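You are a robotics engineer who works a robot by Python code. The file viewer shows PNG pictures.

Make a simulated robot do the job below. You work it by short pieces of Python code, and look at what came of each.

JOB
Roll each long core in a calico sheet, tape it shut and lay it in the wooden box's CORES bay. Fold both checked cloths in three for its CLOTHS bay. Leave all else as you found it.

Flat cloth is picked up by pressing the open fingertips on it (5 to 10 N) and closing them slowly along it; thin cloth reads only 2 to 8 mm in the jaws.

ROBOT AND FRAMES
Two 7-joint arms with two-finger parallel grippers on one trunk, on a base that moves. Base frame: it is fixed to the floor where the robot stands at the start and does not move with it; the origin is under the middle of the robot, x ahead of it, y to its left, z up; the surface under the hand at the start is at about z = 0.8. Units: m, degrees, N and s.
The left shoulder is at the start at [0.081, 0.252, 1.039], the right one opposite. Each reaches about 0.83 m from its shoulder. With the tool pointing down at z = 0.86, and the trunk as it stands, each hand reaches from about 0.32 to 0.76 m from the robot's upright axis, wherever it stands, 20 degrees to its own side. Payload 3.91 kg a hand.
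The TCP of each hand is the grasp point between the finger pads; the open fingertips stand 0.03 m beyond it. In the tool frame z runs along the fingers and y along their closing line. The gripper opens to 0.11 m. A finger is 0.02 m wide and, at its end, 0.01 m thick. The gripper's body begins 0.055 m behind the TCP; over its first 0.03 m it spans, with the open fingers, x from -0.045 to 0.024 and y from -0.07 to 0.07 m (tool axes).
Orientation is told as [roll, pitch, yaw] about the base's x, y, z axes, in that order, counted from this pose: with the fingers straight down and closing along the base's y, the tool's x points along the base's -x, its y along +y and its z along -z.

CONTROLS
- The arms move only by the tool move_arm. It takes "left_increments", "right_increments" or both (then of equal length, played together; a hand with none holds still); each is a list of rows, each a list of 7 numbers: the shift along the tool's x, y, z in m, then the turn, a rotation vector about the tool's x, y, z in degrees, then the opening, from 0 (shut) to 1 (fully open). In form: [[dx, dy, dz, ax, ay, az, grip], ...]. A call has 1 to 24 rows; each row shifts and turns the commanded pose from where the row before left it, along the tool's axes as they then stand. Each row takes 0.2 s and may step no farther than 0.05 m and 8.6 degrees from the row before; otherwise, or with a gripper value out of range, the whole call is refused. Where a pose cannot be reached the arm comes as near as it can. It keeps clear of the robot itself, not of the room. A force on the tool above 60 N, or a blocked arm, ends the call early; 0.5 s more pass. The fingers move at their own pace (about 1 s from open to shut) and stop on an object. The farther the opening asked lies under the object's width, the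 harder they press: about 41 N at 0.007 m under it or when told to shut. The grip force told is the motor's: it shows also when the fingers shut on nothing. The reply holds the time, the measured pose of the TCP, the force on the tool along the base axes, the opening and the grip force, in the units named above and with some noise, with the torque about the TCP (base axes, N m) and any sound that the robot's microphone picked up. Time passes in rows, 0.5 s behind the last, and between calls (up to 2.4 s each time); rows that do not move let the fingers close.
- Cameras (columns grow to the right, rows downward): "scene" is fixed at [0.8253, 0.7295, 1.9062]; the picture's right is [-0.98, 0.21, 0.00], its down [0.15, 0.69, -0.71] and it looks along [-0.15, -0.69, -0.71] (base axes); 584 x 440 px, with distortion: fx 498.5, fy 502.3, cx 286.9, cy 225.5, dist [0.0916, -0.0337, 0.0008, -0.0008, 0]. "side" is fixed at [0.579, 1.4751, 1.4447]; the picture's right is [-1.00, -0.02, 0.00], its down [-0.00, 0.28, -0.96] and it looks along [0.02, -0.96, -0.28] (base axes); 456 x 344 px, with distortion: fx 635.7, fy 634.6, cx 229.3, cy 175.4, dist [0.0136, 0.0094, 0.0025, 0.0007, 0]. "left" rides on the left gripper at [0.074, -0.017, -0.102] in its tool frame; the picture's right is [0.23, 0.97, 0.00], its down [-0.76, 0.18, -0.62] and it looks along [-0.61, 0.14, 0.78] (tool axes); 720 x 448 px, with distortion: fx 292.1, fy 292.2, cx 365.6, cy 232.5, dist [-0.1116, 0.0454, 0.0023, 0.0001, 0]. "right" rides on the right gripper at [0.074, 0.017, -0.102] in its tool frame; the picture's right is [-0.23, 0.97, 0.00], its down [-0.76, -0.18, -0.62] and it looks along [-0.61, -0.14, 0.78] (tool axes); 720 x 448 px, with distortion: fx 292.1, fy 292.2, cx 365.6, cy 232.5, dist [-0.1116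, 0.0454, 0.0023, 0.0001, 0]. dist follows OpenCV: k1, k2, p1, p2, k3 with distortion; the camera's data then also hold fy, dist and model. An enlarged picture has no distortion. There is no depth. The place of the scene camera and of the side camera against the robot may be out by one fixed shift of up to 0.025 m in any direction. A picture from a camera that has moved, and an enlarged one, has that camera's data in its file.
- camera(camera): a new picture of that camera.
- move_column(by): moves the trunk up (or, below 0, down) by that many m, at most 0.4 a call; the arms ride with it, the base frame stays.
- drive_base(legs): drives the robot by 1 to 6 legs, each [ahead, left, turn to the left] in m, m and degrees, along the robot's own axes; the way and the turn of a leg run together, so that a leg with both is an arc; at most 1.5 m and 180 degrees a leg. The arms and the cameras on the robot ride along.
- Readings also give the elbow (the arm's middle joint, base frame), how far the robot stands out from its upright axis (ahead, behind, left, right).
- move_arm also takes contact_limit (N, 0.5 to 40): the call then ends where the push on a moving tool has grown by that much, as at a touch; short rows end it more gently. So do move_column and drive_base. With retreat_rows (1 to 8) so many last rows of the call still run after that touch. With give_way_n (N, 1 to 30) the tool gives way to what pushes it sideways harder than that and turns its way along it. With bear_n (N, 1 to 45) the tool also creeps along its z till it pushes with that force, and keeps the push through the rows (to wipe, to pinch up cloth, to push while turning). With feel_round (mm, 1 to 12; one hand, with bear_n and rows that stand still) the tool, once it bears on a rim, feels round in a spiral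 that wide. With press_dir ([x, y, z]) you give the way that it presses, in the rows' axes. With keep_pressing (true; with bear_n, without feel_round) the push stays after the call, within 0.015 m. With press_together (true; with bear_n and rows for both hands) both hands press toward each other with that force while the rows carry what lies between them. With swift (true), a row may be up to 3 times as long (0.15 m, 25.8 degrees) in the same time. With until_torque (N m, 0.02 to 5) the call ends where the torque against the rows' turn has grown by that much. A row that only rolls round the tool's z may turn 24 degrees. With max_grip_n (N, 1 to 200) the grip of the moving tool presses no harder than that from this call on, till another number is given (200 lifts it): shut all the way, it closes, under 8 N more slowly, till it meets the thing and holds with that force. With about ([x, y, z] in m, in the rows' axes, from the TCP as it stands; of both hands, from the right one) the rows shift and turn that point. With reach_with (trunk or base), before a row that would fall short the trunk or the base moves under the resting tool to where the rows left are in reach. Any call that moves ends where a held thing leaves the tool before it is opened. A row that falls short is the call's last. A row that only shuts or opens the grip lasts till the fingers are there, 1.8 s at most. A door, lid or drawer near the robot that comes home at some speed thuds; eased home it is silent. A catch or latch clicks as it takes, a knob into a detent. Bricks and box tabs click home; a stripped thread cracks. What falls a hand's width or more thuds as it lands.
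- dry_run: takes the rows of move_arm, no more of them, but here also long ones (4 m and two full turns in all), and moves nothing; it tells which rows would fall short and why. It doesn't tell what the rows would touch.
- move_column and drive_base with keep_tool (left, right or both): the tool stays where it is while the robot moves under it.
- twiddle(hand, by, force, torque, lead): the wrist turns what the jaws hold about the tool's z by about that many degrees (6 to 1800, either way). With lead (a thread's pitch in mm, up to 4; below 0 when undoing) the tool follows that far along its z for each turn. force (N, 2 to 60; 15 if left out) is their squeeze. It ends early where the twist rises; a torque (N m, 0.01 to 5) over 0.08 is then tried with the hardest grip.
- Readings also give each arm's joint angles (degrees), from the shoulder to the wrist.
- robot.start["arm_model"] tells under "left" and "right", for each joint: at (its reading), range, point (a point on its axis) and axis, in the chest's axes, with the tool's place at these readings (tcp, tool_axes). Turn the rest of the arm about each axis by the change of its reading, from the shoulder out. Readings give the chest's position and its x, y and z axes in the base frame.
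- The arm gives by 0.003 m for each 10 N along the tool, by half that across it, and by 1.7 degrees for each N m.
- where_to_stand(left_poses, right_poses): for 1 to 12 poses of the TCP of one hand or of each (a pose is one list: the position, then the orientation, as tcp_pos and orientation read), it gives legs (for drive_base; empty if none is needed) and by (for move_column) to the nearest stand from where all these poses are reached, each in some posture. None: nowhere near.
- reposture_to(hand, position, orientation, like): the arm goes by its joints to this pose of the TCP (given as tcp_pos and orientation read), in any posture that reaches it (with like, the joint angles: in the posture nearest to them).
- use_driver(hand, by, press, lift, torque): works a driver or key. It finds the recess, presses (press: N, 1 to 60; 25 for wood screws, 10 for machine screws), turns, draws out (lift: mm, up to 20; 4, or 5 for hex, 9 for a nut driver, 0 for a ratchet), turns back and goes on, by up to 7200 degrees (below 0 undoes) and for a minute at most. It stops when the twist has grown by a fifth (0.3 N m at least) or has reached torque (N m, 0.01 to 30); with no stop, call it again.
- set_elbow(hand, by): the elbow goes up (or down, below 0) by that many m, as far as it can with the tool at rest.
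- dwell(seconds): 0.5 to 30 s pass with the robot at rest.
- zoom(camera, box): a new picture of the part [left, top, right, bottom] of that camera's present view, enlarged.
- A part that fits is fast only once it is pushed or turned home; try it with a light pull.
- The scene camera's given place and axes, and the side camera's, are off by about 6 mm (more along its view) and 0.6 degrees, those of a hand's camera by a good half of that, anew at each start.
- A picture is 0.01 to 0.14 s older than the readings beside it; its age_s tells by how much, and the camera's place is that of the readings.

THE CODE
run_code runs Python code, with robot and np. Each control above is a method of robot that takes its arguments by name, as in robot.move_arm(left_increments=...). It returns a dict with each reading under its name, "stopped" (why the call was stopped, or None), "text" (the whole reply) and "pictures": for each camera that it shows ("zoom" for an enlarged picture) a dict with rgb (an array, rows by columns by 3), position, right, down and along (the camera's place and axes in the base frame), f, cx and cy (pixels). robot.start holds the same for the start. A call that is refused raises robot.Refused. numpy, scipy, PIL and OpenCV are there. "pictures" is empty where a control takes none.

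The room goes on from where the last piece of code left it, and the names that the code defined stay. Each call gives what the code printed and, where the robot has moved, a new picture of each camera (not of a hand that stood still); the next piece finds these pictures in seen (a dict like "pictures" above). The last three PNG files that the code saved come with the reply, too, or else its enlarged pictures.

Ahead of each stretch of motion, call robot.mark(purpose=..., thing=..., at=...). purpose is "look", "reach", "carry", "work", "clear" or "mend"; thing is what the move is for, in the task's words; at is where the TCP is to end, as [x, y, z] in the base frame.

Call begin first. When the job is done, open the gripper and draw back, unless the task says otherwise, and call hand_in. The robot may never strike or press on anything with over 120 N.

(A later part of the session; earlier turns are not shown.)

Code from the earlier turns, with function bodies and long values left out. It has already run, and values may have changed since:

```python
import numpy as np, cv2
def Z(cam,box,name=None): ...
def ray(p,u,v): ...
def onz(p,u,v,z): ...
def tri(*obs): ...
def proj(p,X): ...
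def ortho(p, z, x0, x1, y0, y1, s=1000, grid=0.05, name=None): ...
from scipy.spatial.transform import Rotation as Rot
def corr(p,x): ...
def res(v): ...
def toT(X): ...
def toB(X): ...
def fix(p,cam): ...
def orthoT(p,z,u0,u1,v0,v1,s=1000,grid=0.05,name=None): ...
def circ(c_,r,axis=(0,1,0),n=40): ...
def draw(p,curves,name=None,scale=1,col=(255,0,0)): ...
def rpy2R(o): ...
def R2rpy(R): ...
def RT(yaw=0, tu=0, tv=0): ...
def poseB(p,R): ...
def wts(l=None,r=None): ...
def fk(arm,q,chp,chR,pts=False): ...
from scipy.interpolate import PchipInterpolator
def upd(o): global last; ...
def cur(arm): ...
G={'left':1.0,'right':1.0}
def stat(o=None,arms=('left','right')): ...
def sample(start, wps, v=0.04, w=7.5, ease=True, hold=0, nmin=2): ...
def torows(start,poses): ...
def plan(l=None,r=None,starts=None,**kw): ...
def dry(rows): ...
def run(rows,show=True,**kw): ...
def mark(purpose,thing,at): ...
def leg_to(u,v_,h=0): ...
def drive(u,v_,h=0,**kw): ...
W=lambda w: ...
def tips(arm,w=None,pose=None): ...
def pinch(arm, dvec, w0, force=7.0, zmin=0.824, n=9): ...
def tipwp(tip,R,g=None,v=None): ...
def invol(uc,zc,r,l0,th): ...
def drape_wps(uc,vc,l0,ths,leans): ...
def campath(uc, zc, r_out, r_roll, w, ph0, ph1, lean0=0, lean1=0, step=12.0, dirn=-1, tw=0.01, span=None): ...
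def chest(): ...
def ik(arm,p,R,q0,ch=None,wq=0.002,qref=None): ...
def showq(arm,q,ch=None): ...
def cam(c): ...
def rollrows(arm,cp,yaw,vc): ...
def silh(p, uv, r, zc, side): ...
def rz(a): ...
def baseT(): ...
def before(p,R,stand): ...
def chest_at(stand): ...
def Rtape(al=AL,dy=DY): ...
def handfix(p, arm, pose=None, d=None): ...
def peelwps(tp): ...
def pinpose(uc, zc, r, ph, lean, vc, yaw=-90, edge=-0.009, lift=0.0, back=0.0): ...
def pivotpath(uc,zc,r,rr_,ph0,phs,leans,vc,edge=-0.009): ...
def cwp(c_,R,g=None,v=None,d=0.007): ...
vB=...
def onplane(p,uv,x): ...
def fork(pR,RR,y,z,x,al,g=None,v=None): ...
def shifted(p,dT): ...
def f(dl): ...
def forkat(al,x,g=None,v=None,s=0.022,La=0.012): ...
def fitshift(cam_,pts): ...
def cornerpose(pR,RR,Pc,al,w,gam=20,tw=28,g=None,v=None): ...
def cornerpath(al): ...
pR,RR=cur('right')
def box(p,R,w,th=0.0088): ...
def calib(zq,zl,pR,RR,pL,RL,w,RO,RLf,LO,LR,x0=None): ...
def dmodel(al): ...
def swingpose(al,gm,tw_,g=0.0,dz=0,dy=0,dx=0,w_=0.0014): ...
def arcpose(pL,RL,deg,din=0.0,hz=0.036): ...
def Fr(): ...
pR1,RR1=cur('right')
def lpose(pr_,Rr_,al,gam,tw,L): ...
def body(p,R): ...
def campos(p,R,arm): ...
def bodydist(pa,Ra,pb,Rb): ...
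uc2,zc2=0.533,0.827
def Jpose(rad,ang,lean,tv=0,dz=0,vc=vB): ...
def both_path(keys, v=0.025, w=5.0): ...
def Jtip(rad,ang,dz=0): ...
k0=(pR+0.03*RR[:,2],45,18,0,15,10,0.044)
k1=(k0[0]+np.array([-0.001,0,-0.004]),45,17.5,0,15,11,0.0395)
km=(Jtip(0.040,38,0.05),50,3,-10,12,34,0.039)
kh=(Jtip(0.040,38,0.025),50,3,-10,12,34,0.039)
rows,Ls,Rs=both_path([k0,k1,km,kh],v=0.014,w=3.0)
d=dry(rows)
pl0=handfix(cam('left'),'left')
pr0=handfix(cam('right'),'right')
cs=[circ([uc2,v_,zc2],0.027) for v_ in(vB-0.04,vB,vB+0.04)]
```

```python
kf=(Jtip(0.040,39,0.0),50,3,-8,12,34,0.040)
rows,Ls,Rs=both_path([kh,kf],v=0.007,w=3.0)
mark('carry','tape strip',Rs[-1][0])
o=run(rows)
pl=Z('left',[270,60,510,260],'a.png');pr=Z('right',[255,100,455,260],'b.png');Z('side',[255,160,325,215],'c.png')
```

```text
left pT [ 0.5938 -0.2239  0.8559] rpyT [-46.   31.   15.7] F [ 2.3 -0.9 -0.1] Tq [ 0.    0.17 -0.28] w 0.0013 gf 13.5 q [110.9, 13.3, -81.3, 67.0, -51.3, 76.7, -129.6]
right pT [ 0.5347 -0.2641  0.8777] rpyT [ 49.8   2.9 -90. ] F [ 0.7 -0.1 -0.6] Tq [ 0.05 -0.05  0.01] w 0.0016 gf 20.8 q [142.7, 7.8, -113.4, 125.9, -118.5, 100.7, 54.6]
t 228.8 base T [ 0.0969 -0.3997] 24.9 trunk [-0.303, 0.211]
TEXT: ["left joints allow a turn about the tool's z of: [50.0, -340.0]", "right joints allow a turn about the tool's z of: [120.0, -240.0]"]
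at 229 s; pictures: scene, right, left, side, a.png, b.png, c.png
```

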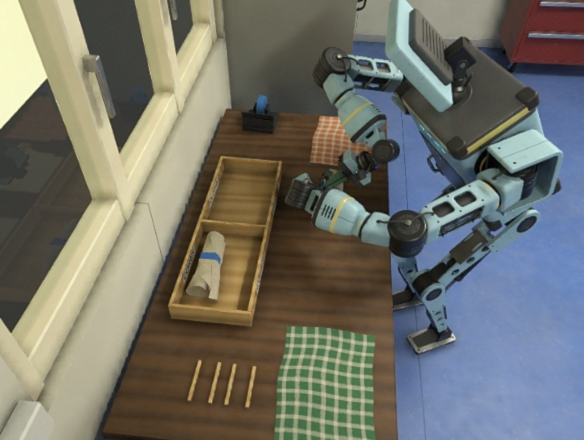

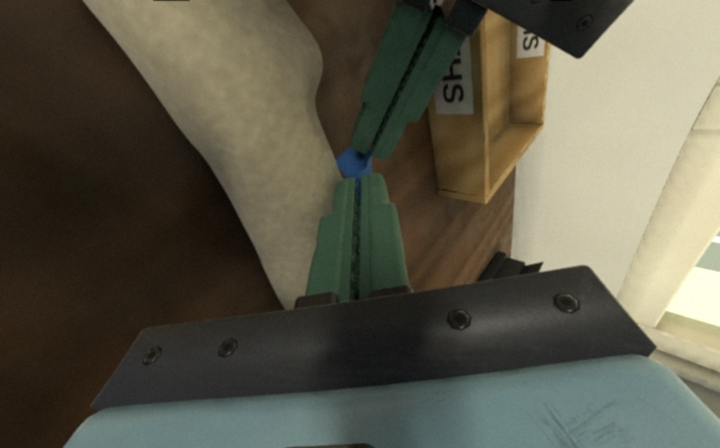

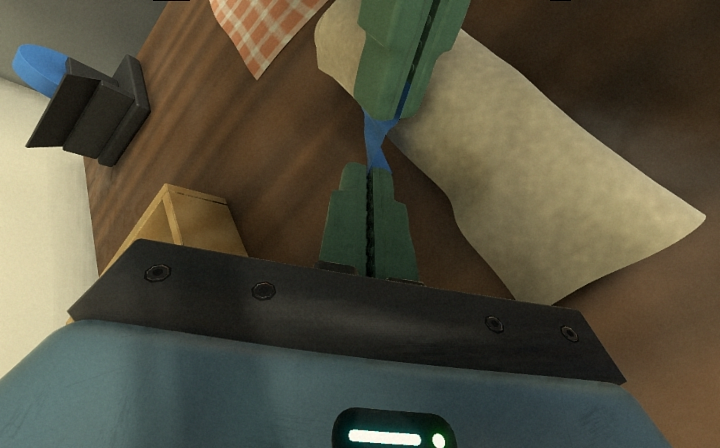

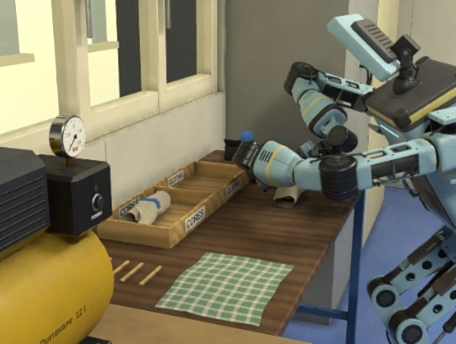

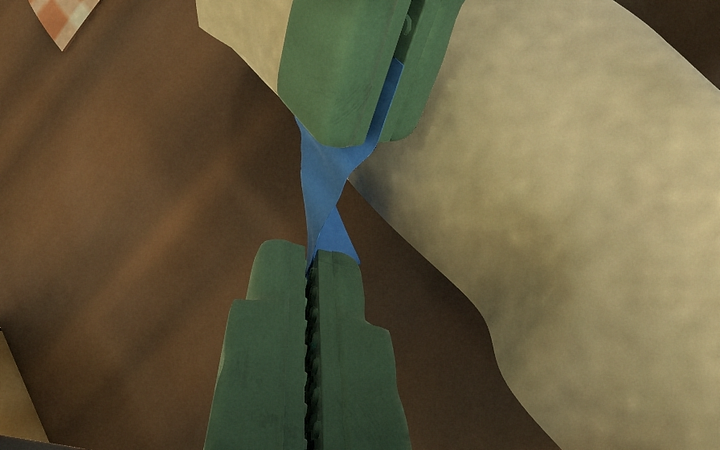

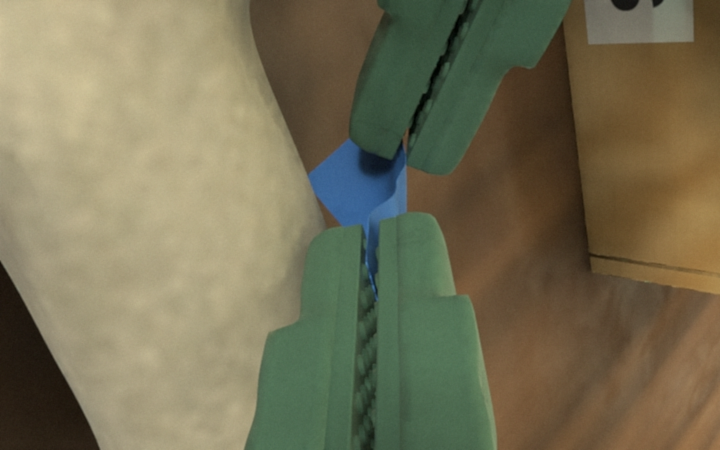

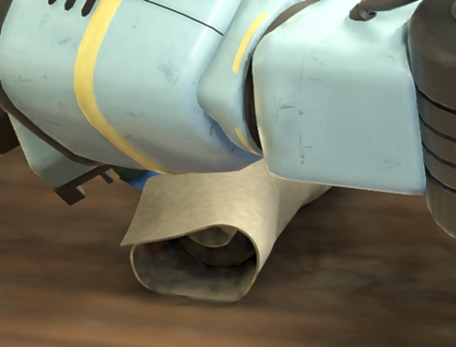

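```python
pL,RL=cur('left');pR3,RR3=cur('right')
q1=pL+0.002*RR3[:,2];q2=pL-0.008*RL[:,2]+0.006*RR3[:,2]-0.002*RR3[:,1];q3=pL-0.022*RL[:,2]+0.010*RR3[:,2]
mark('clear','tape strip',q3)
rows=plan(l=[(q1,RL,0.0,0.002),(q1,RL,W(0.016)),(q2,RL,None,0.003),(q3,RL,None,0.006)],ease=False)
o=run(rows);stat(arms=('right',))
pl=Z('left',[270,60,510,260],'a.png');pr=Z('right',[255,100,455,260],'b.png');Z('side',[255,160,325,215],'c.png')
```

```text
left pT [ 0.6051 -0.2067  0.8628] rpyT [-46.1  31.   15.7] F [ 2.4 -0.5 -0.3] Tq [-0.01  0.18 -0.31] w 0.0163 gf 0.0 q [111.7, 12.6, -80.5, 62.2, -50.6, 80.1, -131.9]
t 230.7 base T [ 0.0969 -0.3997] 24.9 trunk [-0.303, 0.211]
TEXT: ["left joints allow a turn about the tool's z of: [40.0, -340.0]"]
right pT [ 0.5348 -0.2643  0.8778] rpyT [ 49.7   2.8 -90. ] F [ 0.7 -0.3 -0.6] Tq [ 0.04 -0.04  0.  ] w 0.0016 gf 20.8 q [142.7, 7.8, -113.4, 125.9, -118.4, 100.7, 54.6]
t 230.7 base T [ 0.0969 -0.3997] 24.9 trunk [-0.303, 0.211]
at 231 s; pictures: scene, left, side, a.png, b.png, c.png
```

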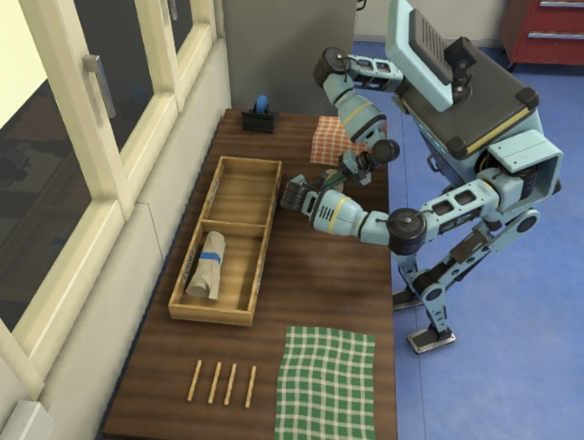

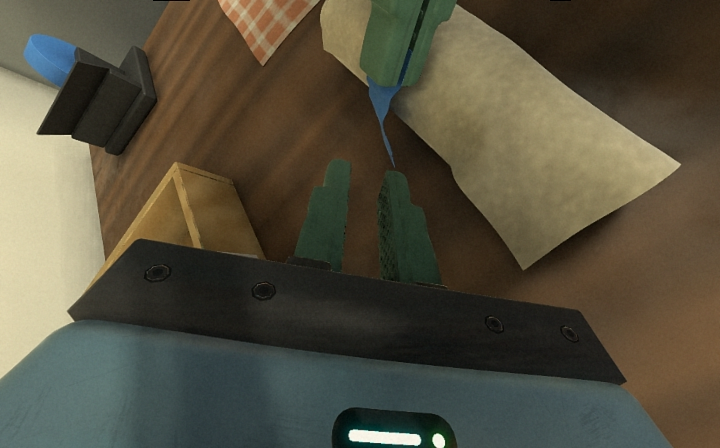

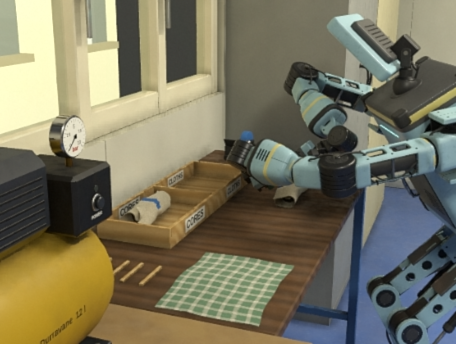

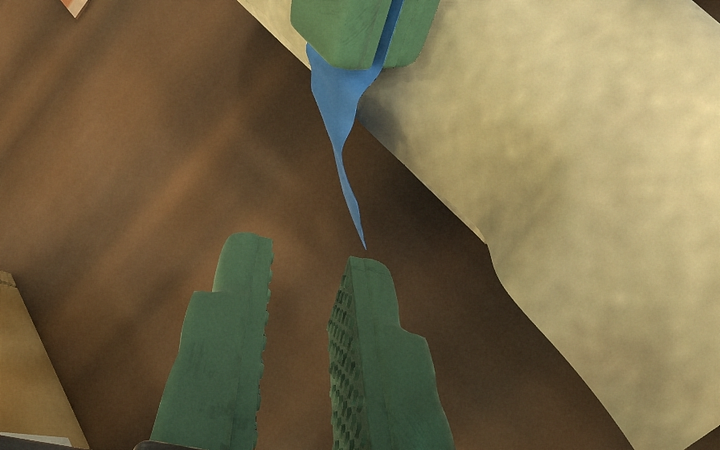

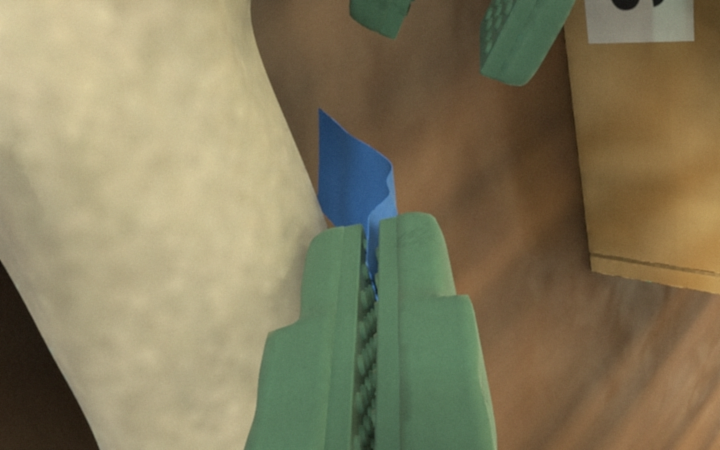

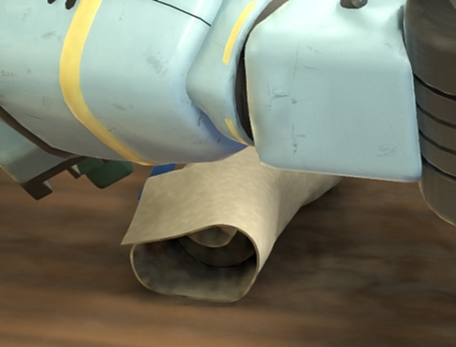

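```python
x,e=tri((handfix(pl,'left'),366,249),(handfix(pr,'right'),320,109));print('strip +x corner',toT(x),RR3.T@(toT(x)-pR3),e)
pL,RL=cur('left')
q1=pL-0.04*RL[:,2];q2=np.array([0.585,-0.085,0.925]);Rq=rz(14)@RL if False else Rot.from_euler('z',14,degrees=True).as_matrix()@RL
rows=plan(l=[(q1,RL,None),(q2,Rq,None)],v=0.035)
d=dry(rows);print(d['text'][:150])
if 'every row' in d['text']:
    mark('clear','tape strip',q2)
    o=run(rows)
    pr=Z('right',[255,100,455,260],'b.png');Z('side',[255,160,325,215],'c.png')
    pl0=handfix(cam('left'),'left');c=proj(pl0,toB(np.array([[0.555,vB,0.845]])))[0];print(c)
    pl=Z('left',[int(c[0]-72),max(0,int(c[1]-45)),int(c[0]+72),max(0,int(c[1]-45))+90],'a.png')
```

```text
strip +x corner [ 0.5872 -0.2444  0.8158] [ 0.0166 -0.0141  0.0806] [0.002, 0.002]
dry 6 rows: every row is in reach
every row is in reach
left pT [ 0.5848 -0.0853  0.9254] rpyT [-45.9  30.7  29.7] F [ 2.3 -0.4 -0.7] Tq [-0.06  0.16 -0.29] w 0.0163 gf 0.1 q [116.1, 30.8, -77.5, 72.6, -48.2, 78.9, -123.6]
t 232.9 base T [ 0.0969 -0.3997] 24.9 trunk [-0.303, 0.211]
TEXT: ["left joints allow a turn about the tool's z of: [50.0, -330.0]"]
[373.4673  35.0111]
at 233 s; pictures: scene, left, side, b.png, c.png, a.png
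```

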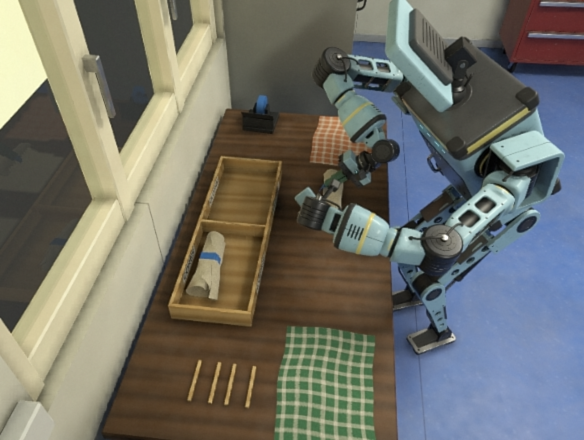

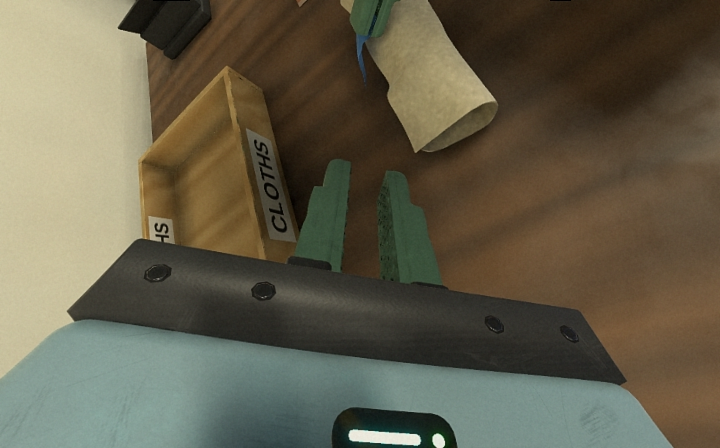

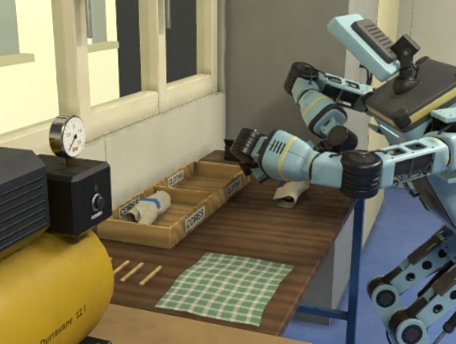

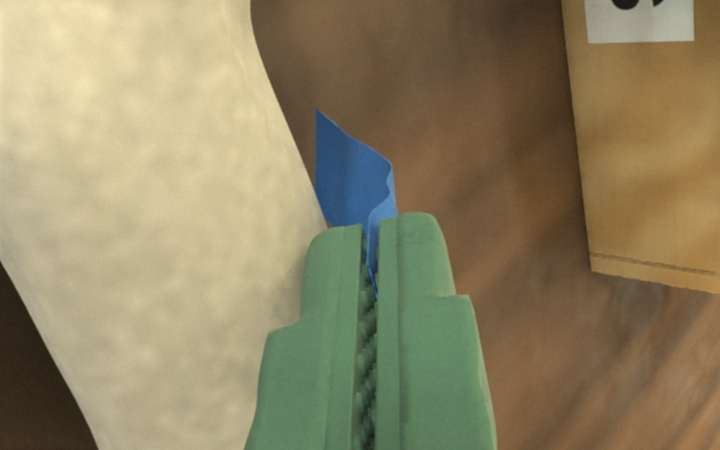

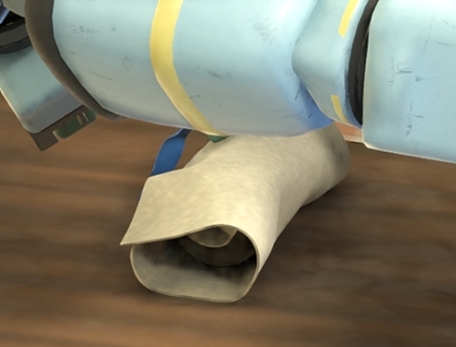

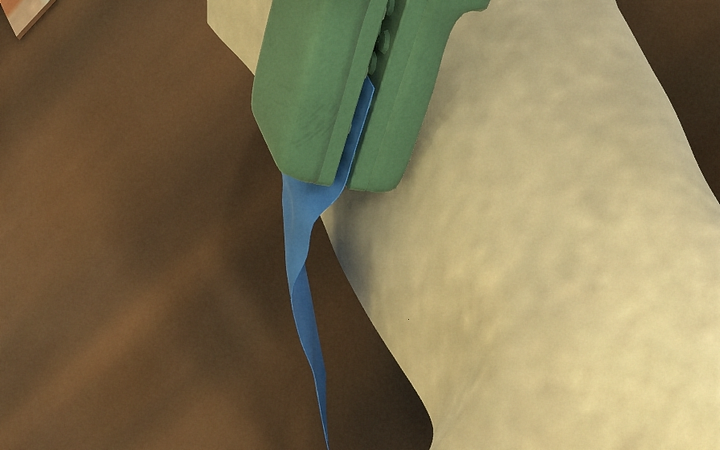

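```python
uc2=0.532
wa=pinpose(uc2,0.827,0.0335,-30,46,vB);wb=pinpose(uc2,0.827,0.0235,-27,45,vB)
mark('work','tape strip',wb[0])
rows=plan(r=[(wa[0],wa[1],None,0.003),(wb[0],wb[1],None,0.0025)],w=3,ease=False)
o=run(rows,contact_limit=3.5)
p_,R_=cur('right');e_=p_+0.03*R_[:,2]-0.009*np.array([np.cos(np.radians(45)),0,np.sin(np.radians(45))]);print('edge',e_,np.hypot(e_[0]-uc2,e_[2]-0.827),np.degrees(np.arctan2(e_[0]-uc2,e_[2]-0.827)))
pr=Z('right',[255,100,455,260],'b.png');Z('side',[255,160,325,215],'c.png');pl=Z('left',[290,0,460,106],'a.png')
```

```text
STOPPED: stopped in row 6 (right hand): the force on the tool changed by as much as was asked; the commanded pose now lies on the row's line, as far along as the tool got
right pT [ 0.5293 -0.2627  0.8801] rpyT [ 46.    0.2 -90.2] F [ 1.4 -0.1  0.8] Tq [ 0.02 -0.08 -0.03] w 0.0016 gf 20.9 q [143.4, 7.9, -111.7, 124.4, -113.5, 99.1, 51.3]
t 234.8 base T [ 0.0969 -0.3997] 24.9 trunk [-0.303, 0.212]
TEXT: ["right joints allow a turn about the tool's z of: [130.0, -230.0]", "stopped in row 6 (right hand): the force on the tool changed by as much as was asked; the commanded pose now lies on the row's line, as far along as the tool got"]
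edge [ 0.5445 -0.2627  0.8529] 0.02877691096694301 25.854742562316005
at 235 s; pictures: scene, right, side, b.png, c.png, a.png
```

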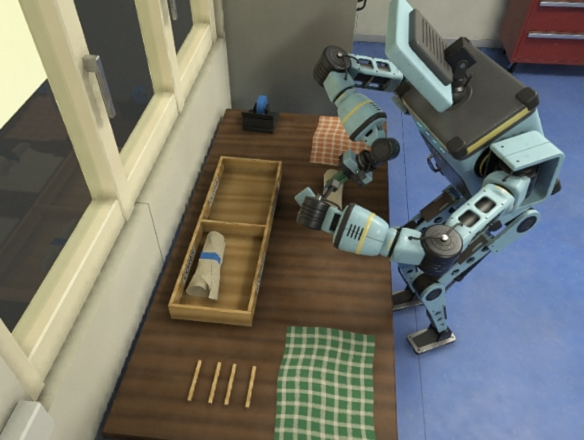

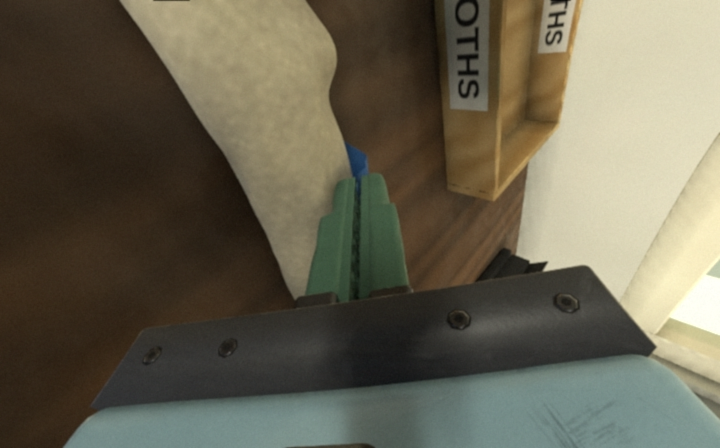

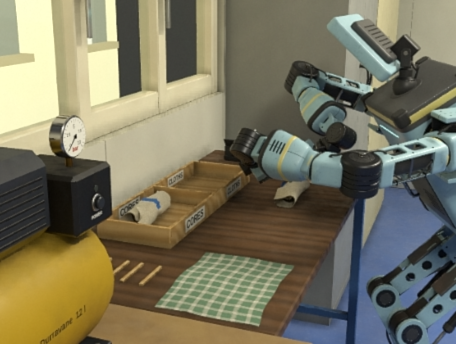

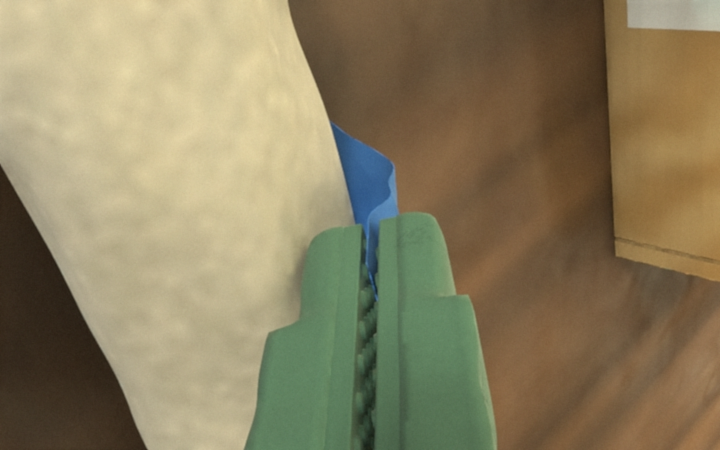

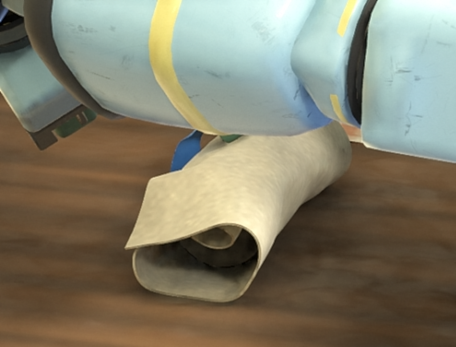

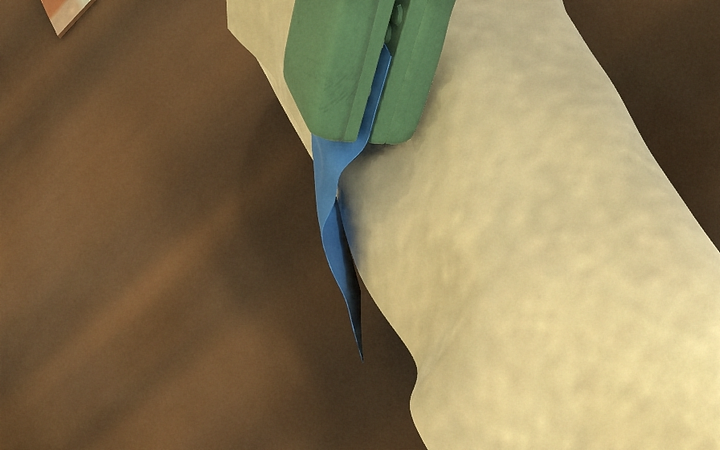

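```python
phs=np.linspace(-26,2,8);leans=np.array([46,45.5,44,41,37,32,27,22])
pp=pivotpath(uc2,0.828,0.0275,0.0265,-26,phs,leans,vB)
rr={'right':torows((pp[0][0],pp[0][1]),[(x[0],x[1],0.0) for x in pp[1:]])}
d=dry(rr);print(d['text'][:120])
mark('work','tape strip',pp[-1][0])
rr['right']=[[0,0,0,0,0,0,0.0]]*2+rr['right']
o=run(rr,bear_n=4.5,press_dir=[0,-0.55,0.83])
p_,R_=cur('right');e_=p_+0.03*R_[:,2]-0.009*np.array([np.cos(np.radians(22)),0,np.sin(np.radians(22))]);print('edge',e_,'planned',pp[-1][0])
pr=Z('right',[255,100,455,260],'b.png');Z('side',[255,160,325,215],'c.png');pl=Z('left',[300,0,470,106],'a.png')
```

```text
dry 7 rows: every row is in reach
every row is in reach
right pT [ 0.5168 -0.2632  0.884 ] rpyT [ 21.5   0.2 -90.2] F [ 0.8 -0.2  3.1] Tq [ 0.03 -0.06 -0.01] w 0.0016 gf 21.6 q [139.3, 17.8, -101.3, 120.0, -97.5, 89.7, 36.9]
t 237.0 base T [ 0.0969 -0.3997] 24.9 trunk [-0.303, 0.212]
TEXT: ["right joints allow a turn about the tool's z of: [140.0, -210.0]"]
edge [ 0.5195 -0.2631  0.8527] planned [ 0.5152 -0.263   0.8867]
at 237 s; pictures: scene, right, side, b.png, c.png, a.png
```

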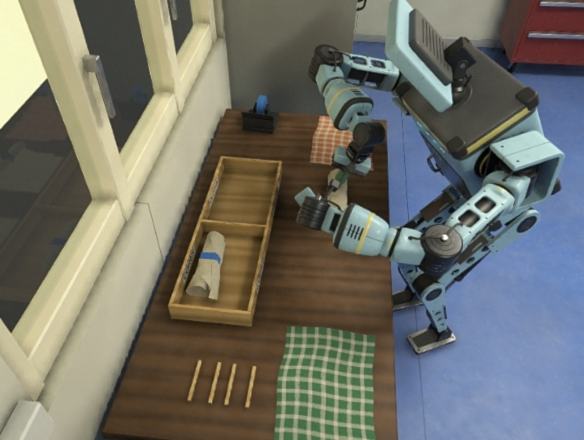

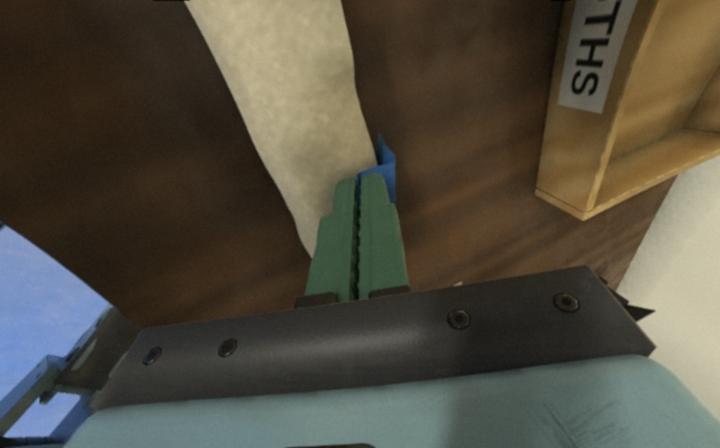

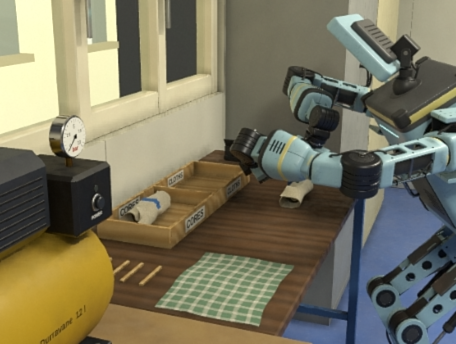

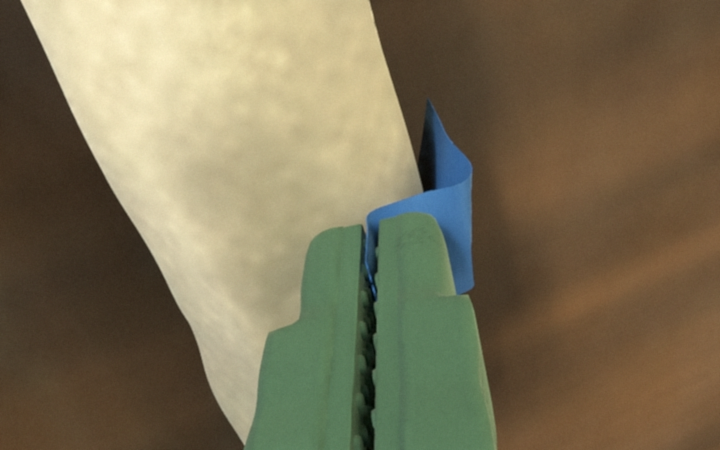

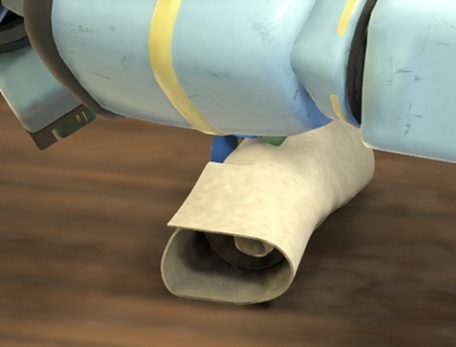

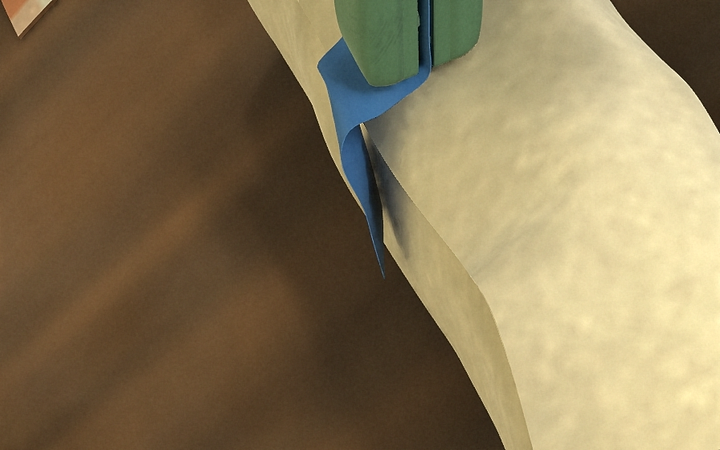

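```python
plf=handfix(pl,'left');prf=handfix(pr,'right')
for nm,a_,b_ in(('end+x',(384,277),(428,99)),('bend+x',(343,150),(472,172)),('bend-x',(318,66),(472,291)),('root+x',(430,74),(368,216))):
    x,e=tri((plf,*a_),(prf,*b_));x=toT(x);print(nm,x.round(4),e,'r',np.hypot(x[0]-0.5195,x[2]-0.827).round(4),'ang',np.degrees(np.arctan2(x[0]-0.5195,x[2]-0.827)).round())
pl0=handfix(cam('left'),'left');pr0=handfix(cam('right'),'right')
print([silh(pr0,uv,0.027,0.827,-1) for uv in[(240,110),(262,155),(285,205),(305,245)]])
cs=[circ([0.5195,v_,0.827],0.027) for v_ in(vB-0.012,vB+0.012)]
pl=Z('left',[320,0,450,81]);pr=Z('right',[300,110,440,230])
draw(handfix(pl,'left'),cs,'a.png');draw(handfix(pr,'right'),cs,'b.png');Z('scene',[315,160,365,210],'c.png')
```

```text
end+x [ 0.5545 -0.2483  0.821 ] [0.0005, 0.0005] r 0.0355 ang 100.0
bend+x [ 0.549  -0.2533  0.851 ] [0.0011, 0.0011] r 0.0381 ang 51.0
bend-x [ 0.546  -0.282   0.8467] [0.0008, 0.0008] r 0.033 ang 53.0
root+x [ 0.5276 -0.2547  0.8497] [0.0006, 0.0006] r 0.0241 ang 20.0
[(np.float64(0.5132), np.float64(-0.21)), (np.float64(0.5137), np.float64(-0.234)), (np.float64(0.5134), np.float64(-0.266)), (np.float64(0.5139), np.float64(-0.298))]
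at 237 s; pictures: a.png, b.png, c.png
```

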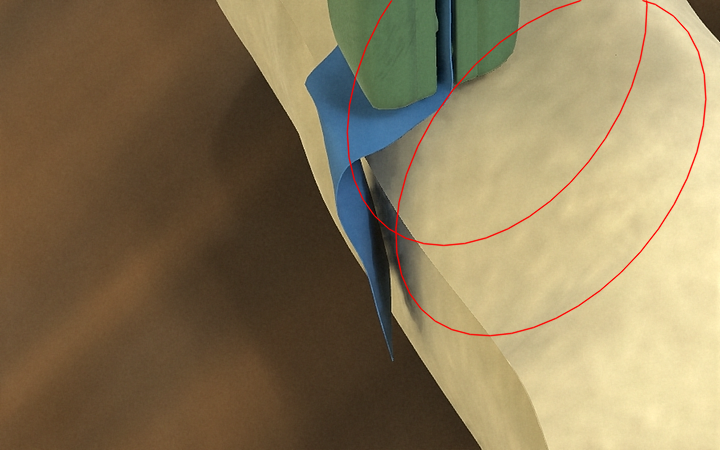

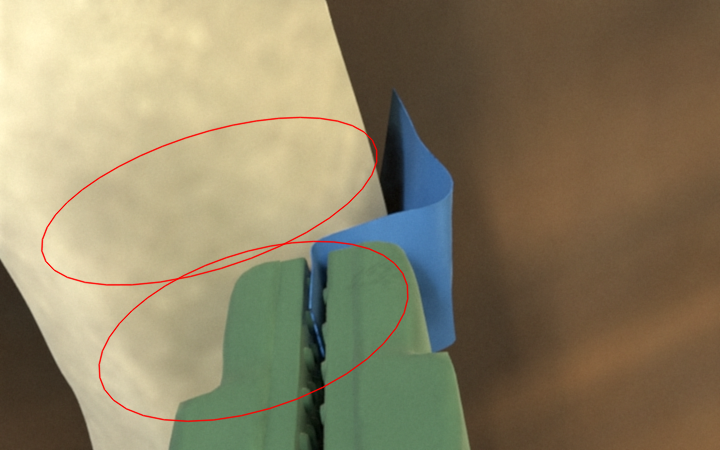

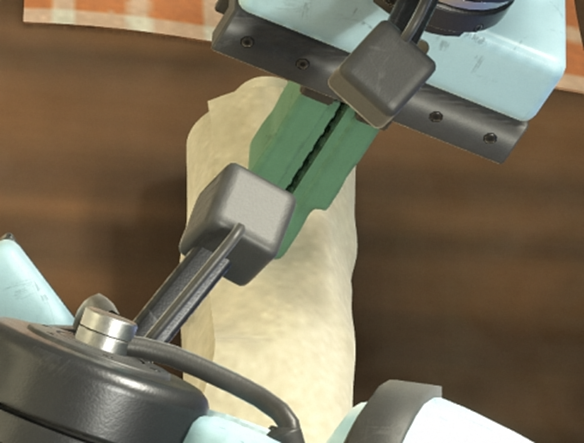

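```python
cp=campath(0.5165,0.8265,0.0262,0.0265,0.0016,-6,8,21.5,-4,step=7,tw=0.0085)
print(cp.round(4))
p_,R_=cur('right');print(p_+0.03*R_[:,2])
rr={'right':rollrows('right',cp,-90,vB)}
d=dry(rr);print(d['text'][:120])
if 'every row' in d['text']:
    mark('work','tape strip',[cp[-1,0],vB,cp[-1,1]+0.03])
    o=run(rr,bear_n=7)
    pr=Z('right',[255,100,455,260],'b.png');Z('side',[265,160,335,215],'c.png');pl=Z('left',[330,0,500,106],'a.png')
```

```text
[[ 0.5279  0.856  21.5     0.      0.5165 -6.    ]
 [ 0.5216  0.8557 18.525   7.      0.5133  1.    ]
 [ 0.5153  0.8549 15.55   14.      0.51    8.    ]
 [ 0.5095  0.8539 12.7875 20.5     0.507  12.6411]
 [ 0.5032  0.853   9.8125 27.5     0.5038  9.882 ]
 [ 0.4968  0.8524  6.8375 34.5     0.5005  6.4107]
 [ 0.4908  0.8523  4.075  41.      0.4975  4.0809]
 [ 0.4844  0.8525  1.1    48.      0.4943  1.3218]
 [ 0.478   0.8527 -1.875  55.      0.4911  8.3218]]
[ 0.5278 -0.2631  0.8561]
dry 8 rows: every row is in reach
every row is in reach
right pT [ 0.4789 -0.2629  0.8815] rpyT [ -1.4   0.2 -89.9] F [-0.8  0.4  5.7] Tq [-0.01 -0.08  0.  ] w 0.0016 gf 21.2 q [132.4, 21.8, -93.8, 115.8, -81.5, 85.1, 28.3]
t 239.1 base T [ 0.0969 -0.3997] 24.9 trunk [-0.303, 0.212]
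TEXT: ["right joints allow a turn about the tool's z of: [160.0, -200.0]"]
at 239 s; pictures: scene, right, side, b.png, c.png, a.png
```

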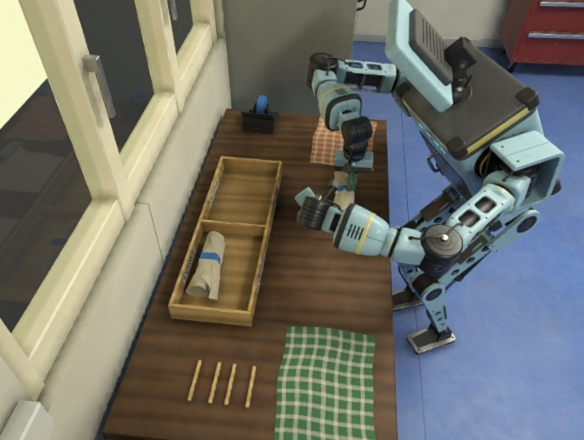

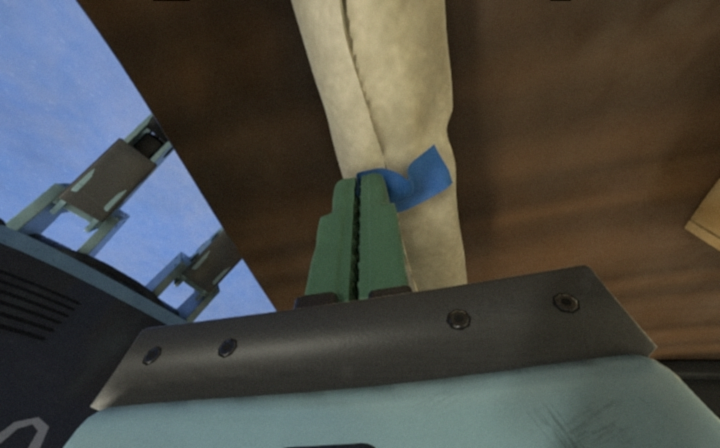

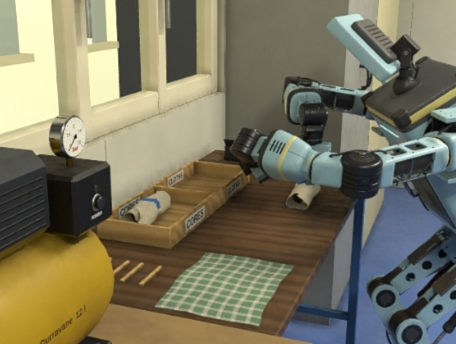

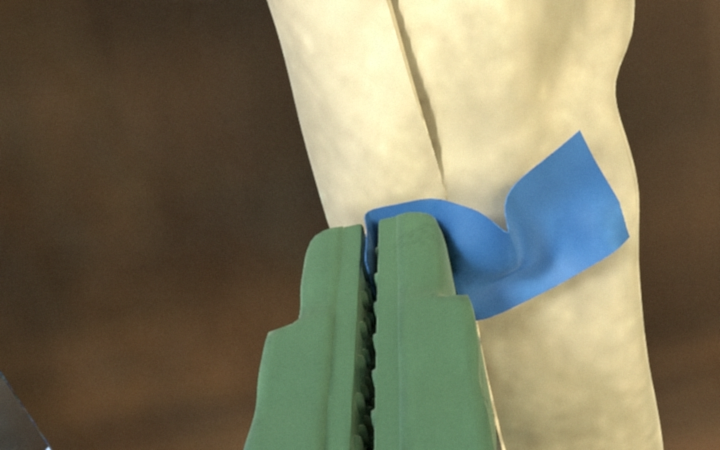

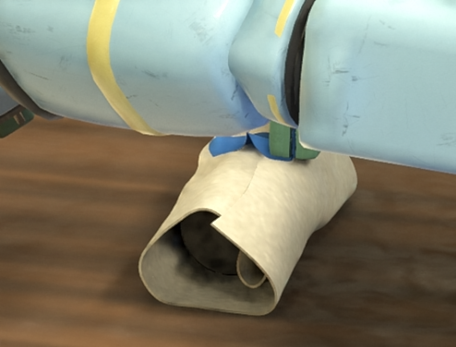

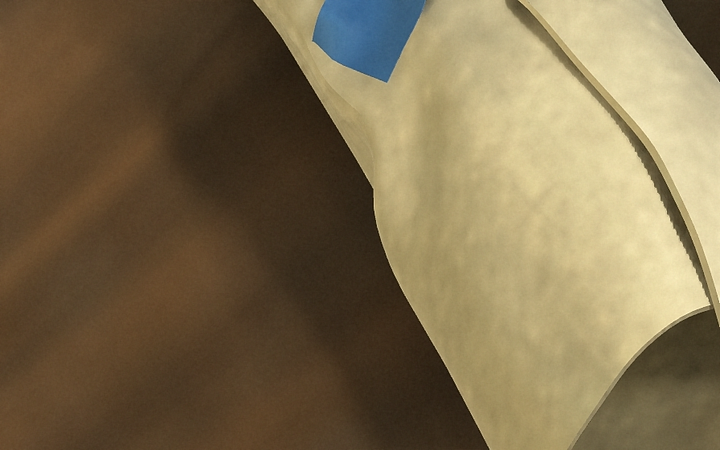

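```python
pr0=handfix(cam('right'),'right');prz=handfix(pr,'right');plz=handfix(pl,'left')
print('near',[silh(prz,uv,0.026,0.826,-1) for uv in[(285,70),(305,150),(328,222)]])
print('far',[silh(prz,uv,0.026,0.826,1) for uv in[(630,160),(640,280),(655,400)]])
for nm,a_,b_ in(('end+x',(387,82),(580,131)),('end-x',(313,41),(628,238))):
    x,e=tri((plz,*a_),(prz,*b_));print(nm,toT(x).round(4),e)
for uv in((444,198),(432,150),(508,230),(368,212)): print(uv,toT(onz(prz,*uv,0.852)).round(4))
ps=fix(Z('side',[280,172,322,204]),'side')
p_,R_=cur('right')
cs=[circ([0.492,vB+0.012,0.826],0.026)]
draw(ps,cs+tips('right'),'a.png',2)
Z('right',[330,130,450,220],'b.png')
```

```text
near [(np.float64(0.4912), np.float64(-0.229)), (np.float64(0.4903), np.float64(-0.245)), (np.float64(0.4904), np.float64(-0.261))]
far [(np.float64(0.5022), np.float64(-0.261)), (np.float64(0.5032), np.float64(-0.29)), (np.float64(0.5056), np.float64(-0.326))]
end+x [ 0.5158 -0.2465  0.8445] [0.0011, 0.0011]
end-x [ 0.5235 -0.2711  0.8424] [0.0011, 0.0011]
(444, 198) [ 0.4913 -0.2509  0.852 ]
(432, 150) [ 0.4909 -0.2417  0.852 ]
(508, 230) [ 0.5016 -0.2597  0.852 ]
(368, 212) [ 0.4774 -0.2507  0.852 ]
at 239 s; pictures: a.png, b.png
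```

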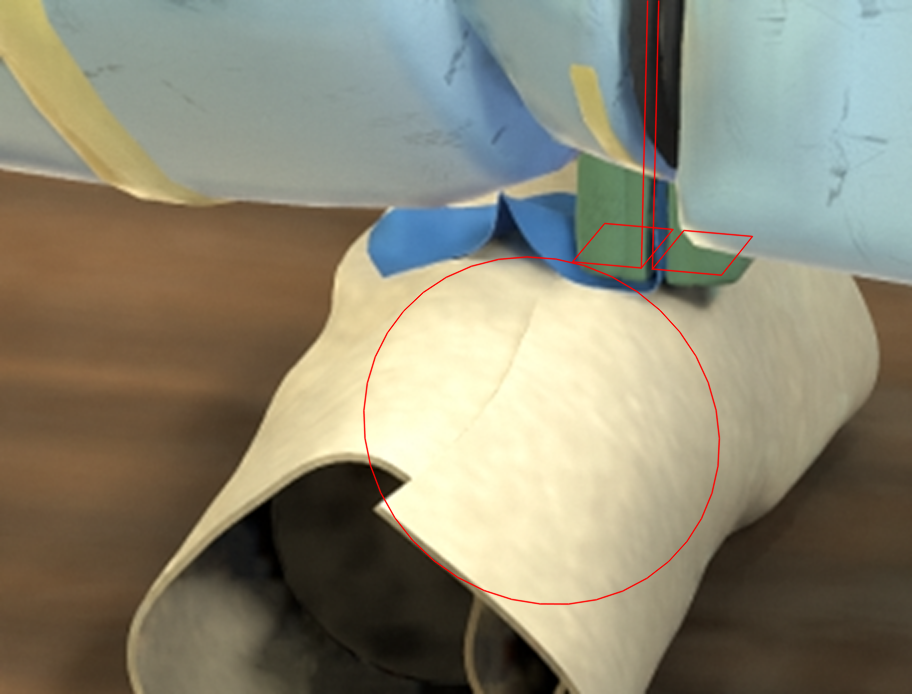

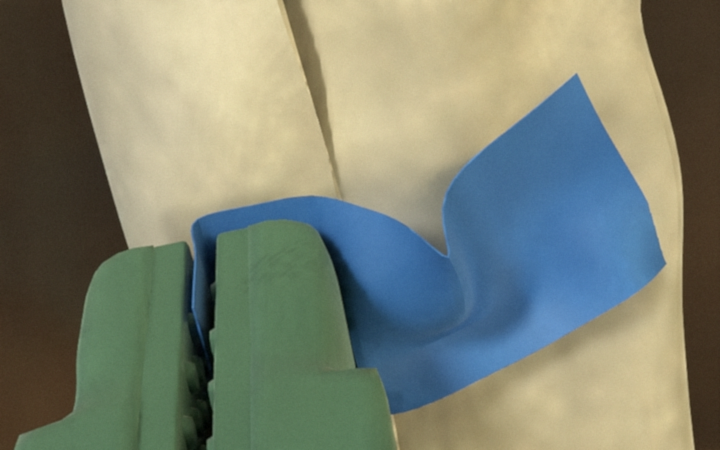

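```python
p_,R_=cur('right')
n=4;rr=[]
for i in range(n):
    rr.append([*map(float,R_.T@np.array([0.0183/n,0,0])),0,0,0,0.0])
mark('work','tape strip',p_+[0.018,0,0])
o=run({'right':rr},bear_n=6)
p_,R_=cur('right')
R0=RT(-90,0)
mark('clear','tape strip',p_+[-0.0142,0,0.022])
rows=plan(r=[(p_+[-0.0142,0,0.001],R_,W(0.030),0.004),(p_+[-0.013,0,0.006],R0,None,0.004),(p_+[-0.010,0,0.022],R0,None,0.006)],ease=False)
o=run(rows)
pr=Z('right',[280,120,470,270],'b.png');Z('side',[270,162,330,208],'c.png')
```

```text
right pT [ 0.4972 -0.2626  0.883 ] rpyT [ -1.5   0.3 -89.9] F [-1.  -0.   6.7] Tq [ 0.01 -0.04 -0.01] w 0.0016 gf 21.1 q [132.2, 23.0, -93.7, 113.5, -81.5, 85.7, 24.8]
t 240.3 base T [ 0.0969 -0.3997] 24.9 trunk [-0.303, 0.212]
TEXT: ["right joints allow a turn about the tool's z of: [150.0, -190.0]"]
right pT [ 0.4875 -0.2632  0.9013] rpyT [ -0.5  -0.3 -90.3] F [ 0.   0.  -0.1] Tq [ 0.    0.   -0.01] w 0.0302 gf 0.1 q [134.1, 22.0, -92.2, 114.4, -79.6, 87.7, 27.3]
t 242.2 base T [ 0.0969 -0.3997] 24.9 trunk [-0.303, 0.212]
TEXT: ["right joints allow a turn about the tool's z of: [160.0, -200.0]"]
at 242 s; pictures: scene, right, side, b.png, c.png
```

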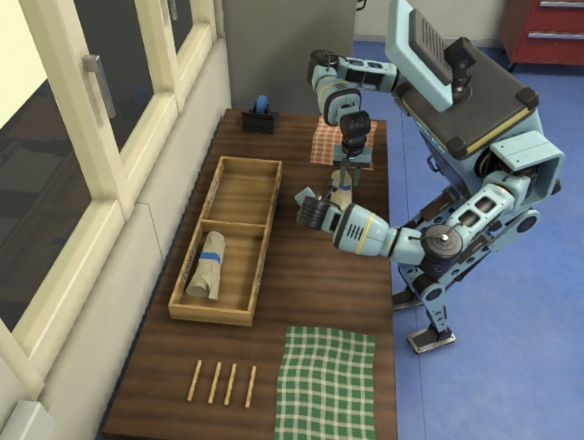

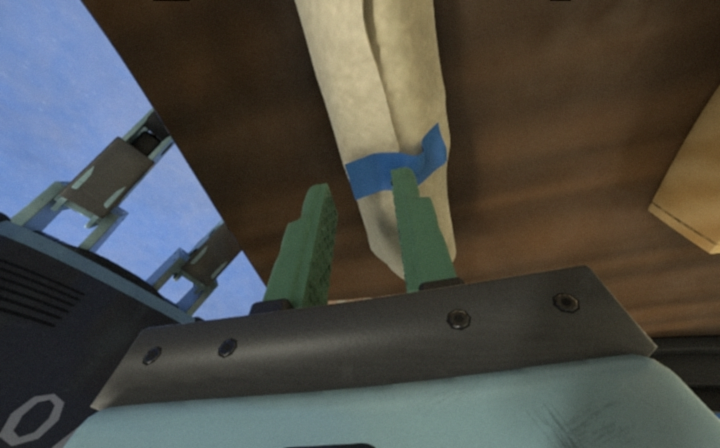

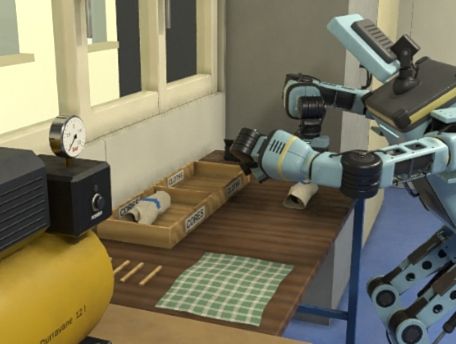

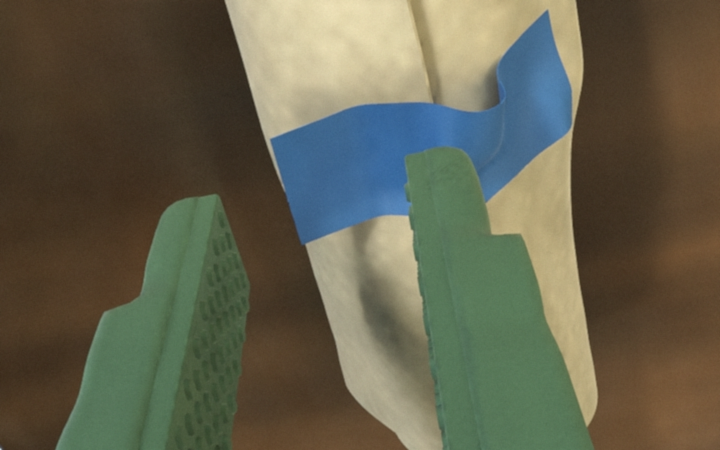

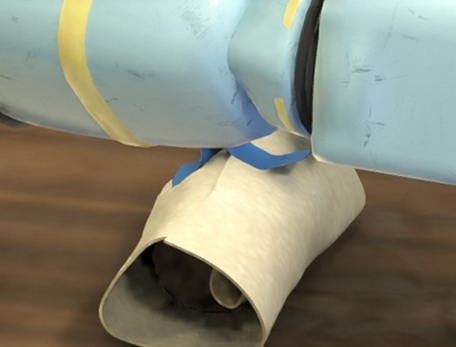

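```python
prz=handfix(pr,'right')
print('near',[silh(prz,uv,0.026,0.826,-1) for uv in[(240,45),(262,115),(312,260),(335,350)]])
print('far',[silh(prz,uv,0.026,0.826,1) for uv in[(581,50),(573,150),(577,260)]])
for uv,z in(((271,139),0.857),((302,244),0.857),((362,105),0.851),((436,104),0.853),((503,100),0.855),((548,10),0.84),((570,130),0.838)): print(uv,toT(onz(prz,*uv,z)).round(4))
ps=fix(Z('scene',[322,165,362,205]),'scene')
draw(ps,[circ([0.5,vB+0.012,0.826],0.026),circ([0.5,vB+0.05,0.826],0.026)]+tips('right'),'a.png',1)
```

```text
near [(np.float64(0.4993), np.float64(-0.242)), (np.float64(0.4994), np.float64(-0.258)), (np.float64(0.5008), np.float64(-0.296)), (np.float64(0.4997), np.float64(-0.325))]
far [(np.float64(0.5151), np.float64(-0.259)), (np.float64(0.5122), np.float64(-0.281)), (np.float64(0.5115), np.float64(-0.311))]
(271, 139) [ 0.4793 -0.2519  0.857 ]
(302, 244) [ 0.4791 -0.2753  0.857 ]
(362, 105) [ 0.4965 -0.2519  0.851 ]
(436, 104) [ 0.5099 -0.254   0.853 ]
(503, 100) [ 0.5218 -0.2551  0.855 ]
(548, 10) [ 0.5333 -0.2464  0.84  ]
(570, 130) [ 0.5362 -0.2726  0.838 ]
at 242 s; pictures: a.png
```

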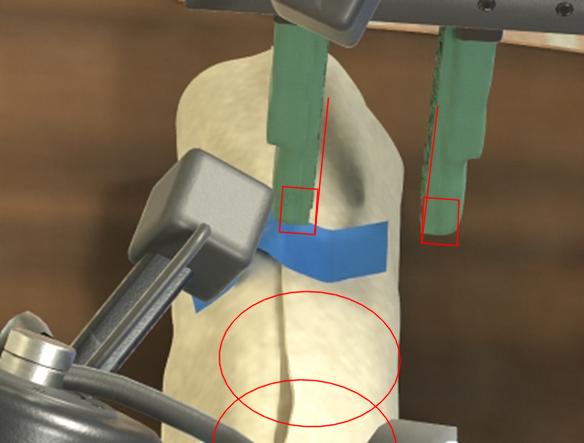

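```python
R0=RT(-90,0);vt=-0.2635
mark('work','tape strip',[0.501,vt,0.878])
rows=plan(r=[tipwp([0.5005,vt,0.867],R0,W(0.029),0.007)],ease=False)
o=run(rows,show=False)
rows=plan(r=[tipwp([0.5005,vt,0.843],R0,None,0.004)],ease=False)
o=run(rows,contact_limit=4)
o=run({'right':[[0,0,0,0,0,0,G['right']]]*6},bear_n=10)
pr=Z('right',[280,110,470,260],'b.png');Z('scene',[322,165,362,205],'a.png');Z('side',[270,162,330,208],'c.png')
```

```text
STOPPED: stopped in row 6 (right hand): the force on the tool changed by as much as was asked; the commanded pose now lies on the row's line, as far along as the tool got
right pT [ 0.5005 -0.2632  0.8819] rpyT [  0.3   0.4 -89.8] F [-0.   0.3 -0.1] Tq [-0.02 -0.03  0.  ] w 0.0304 gf 0.0 q [132.0, 23.0, -93.6, 114.0, -83.3, 86.3, 25.5]
t 244.6 base T [ 0.0969 -0.3997] 24.9 trunk [-0.303, 0.212]
TEXT: ["right joints allow a turn about the tool's z of: [150.0, -190.0]", "stopped in row 6 (right hand): the force on the tool changed by as much as was asked; the commanded pose now lies on the row's line, as far along as the tool got"]
right pT [ 0.502  -0.263   0.8791] rpyT [  1.    0.5 -89.9] F [ 2.8 -0.3  9.7] Tq [-0.   -0.27  0.  ] w 0.0298 gf 1.3 q [131.9, 23.0, -94.0, 114.2, -84.3, 86.2, 25.7]
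t 246.0 base T [ 0.0969 -0.3997] 24.9 trunk [-0.303, 0.212]
TEXT: ["right joints allow a turn about the tool's z of: [150.0, -190.0]"]
at 246 s; pictures: scene, right, side, b.png, a.png, c.png
```

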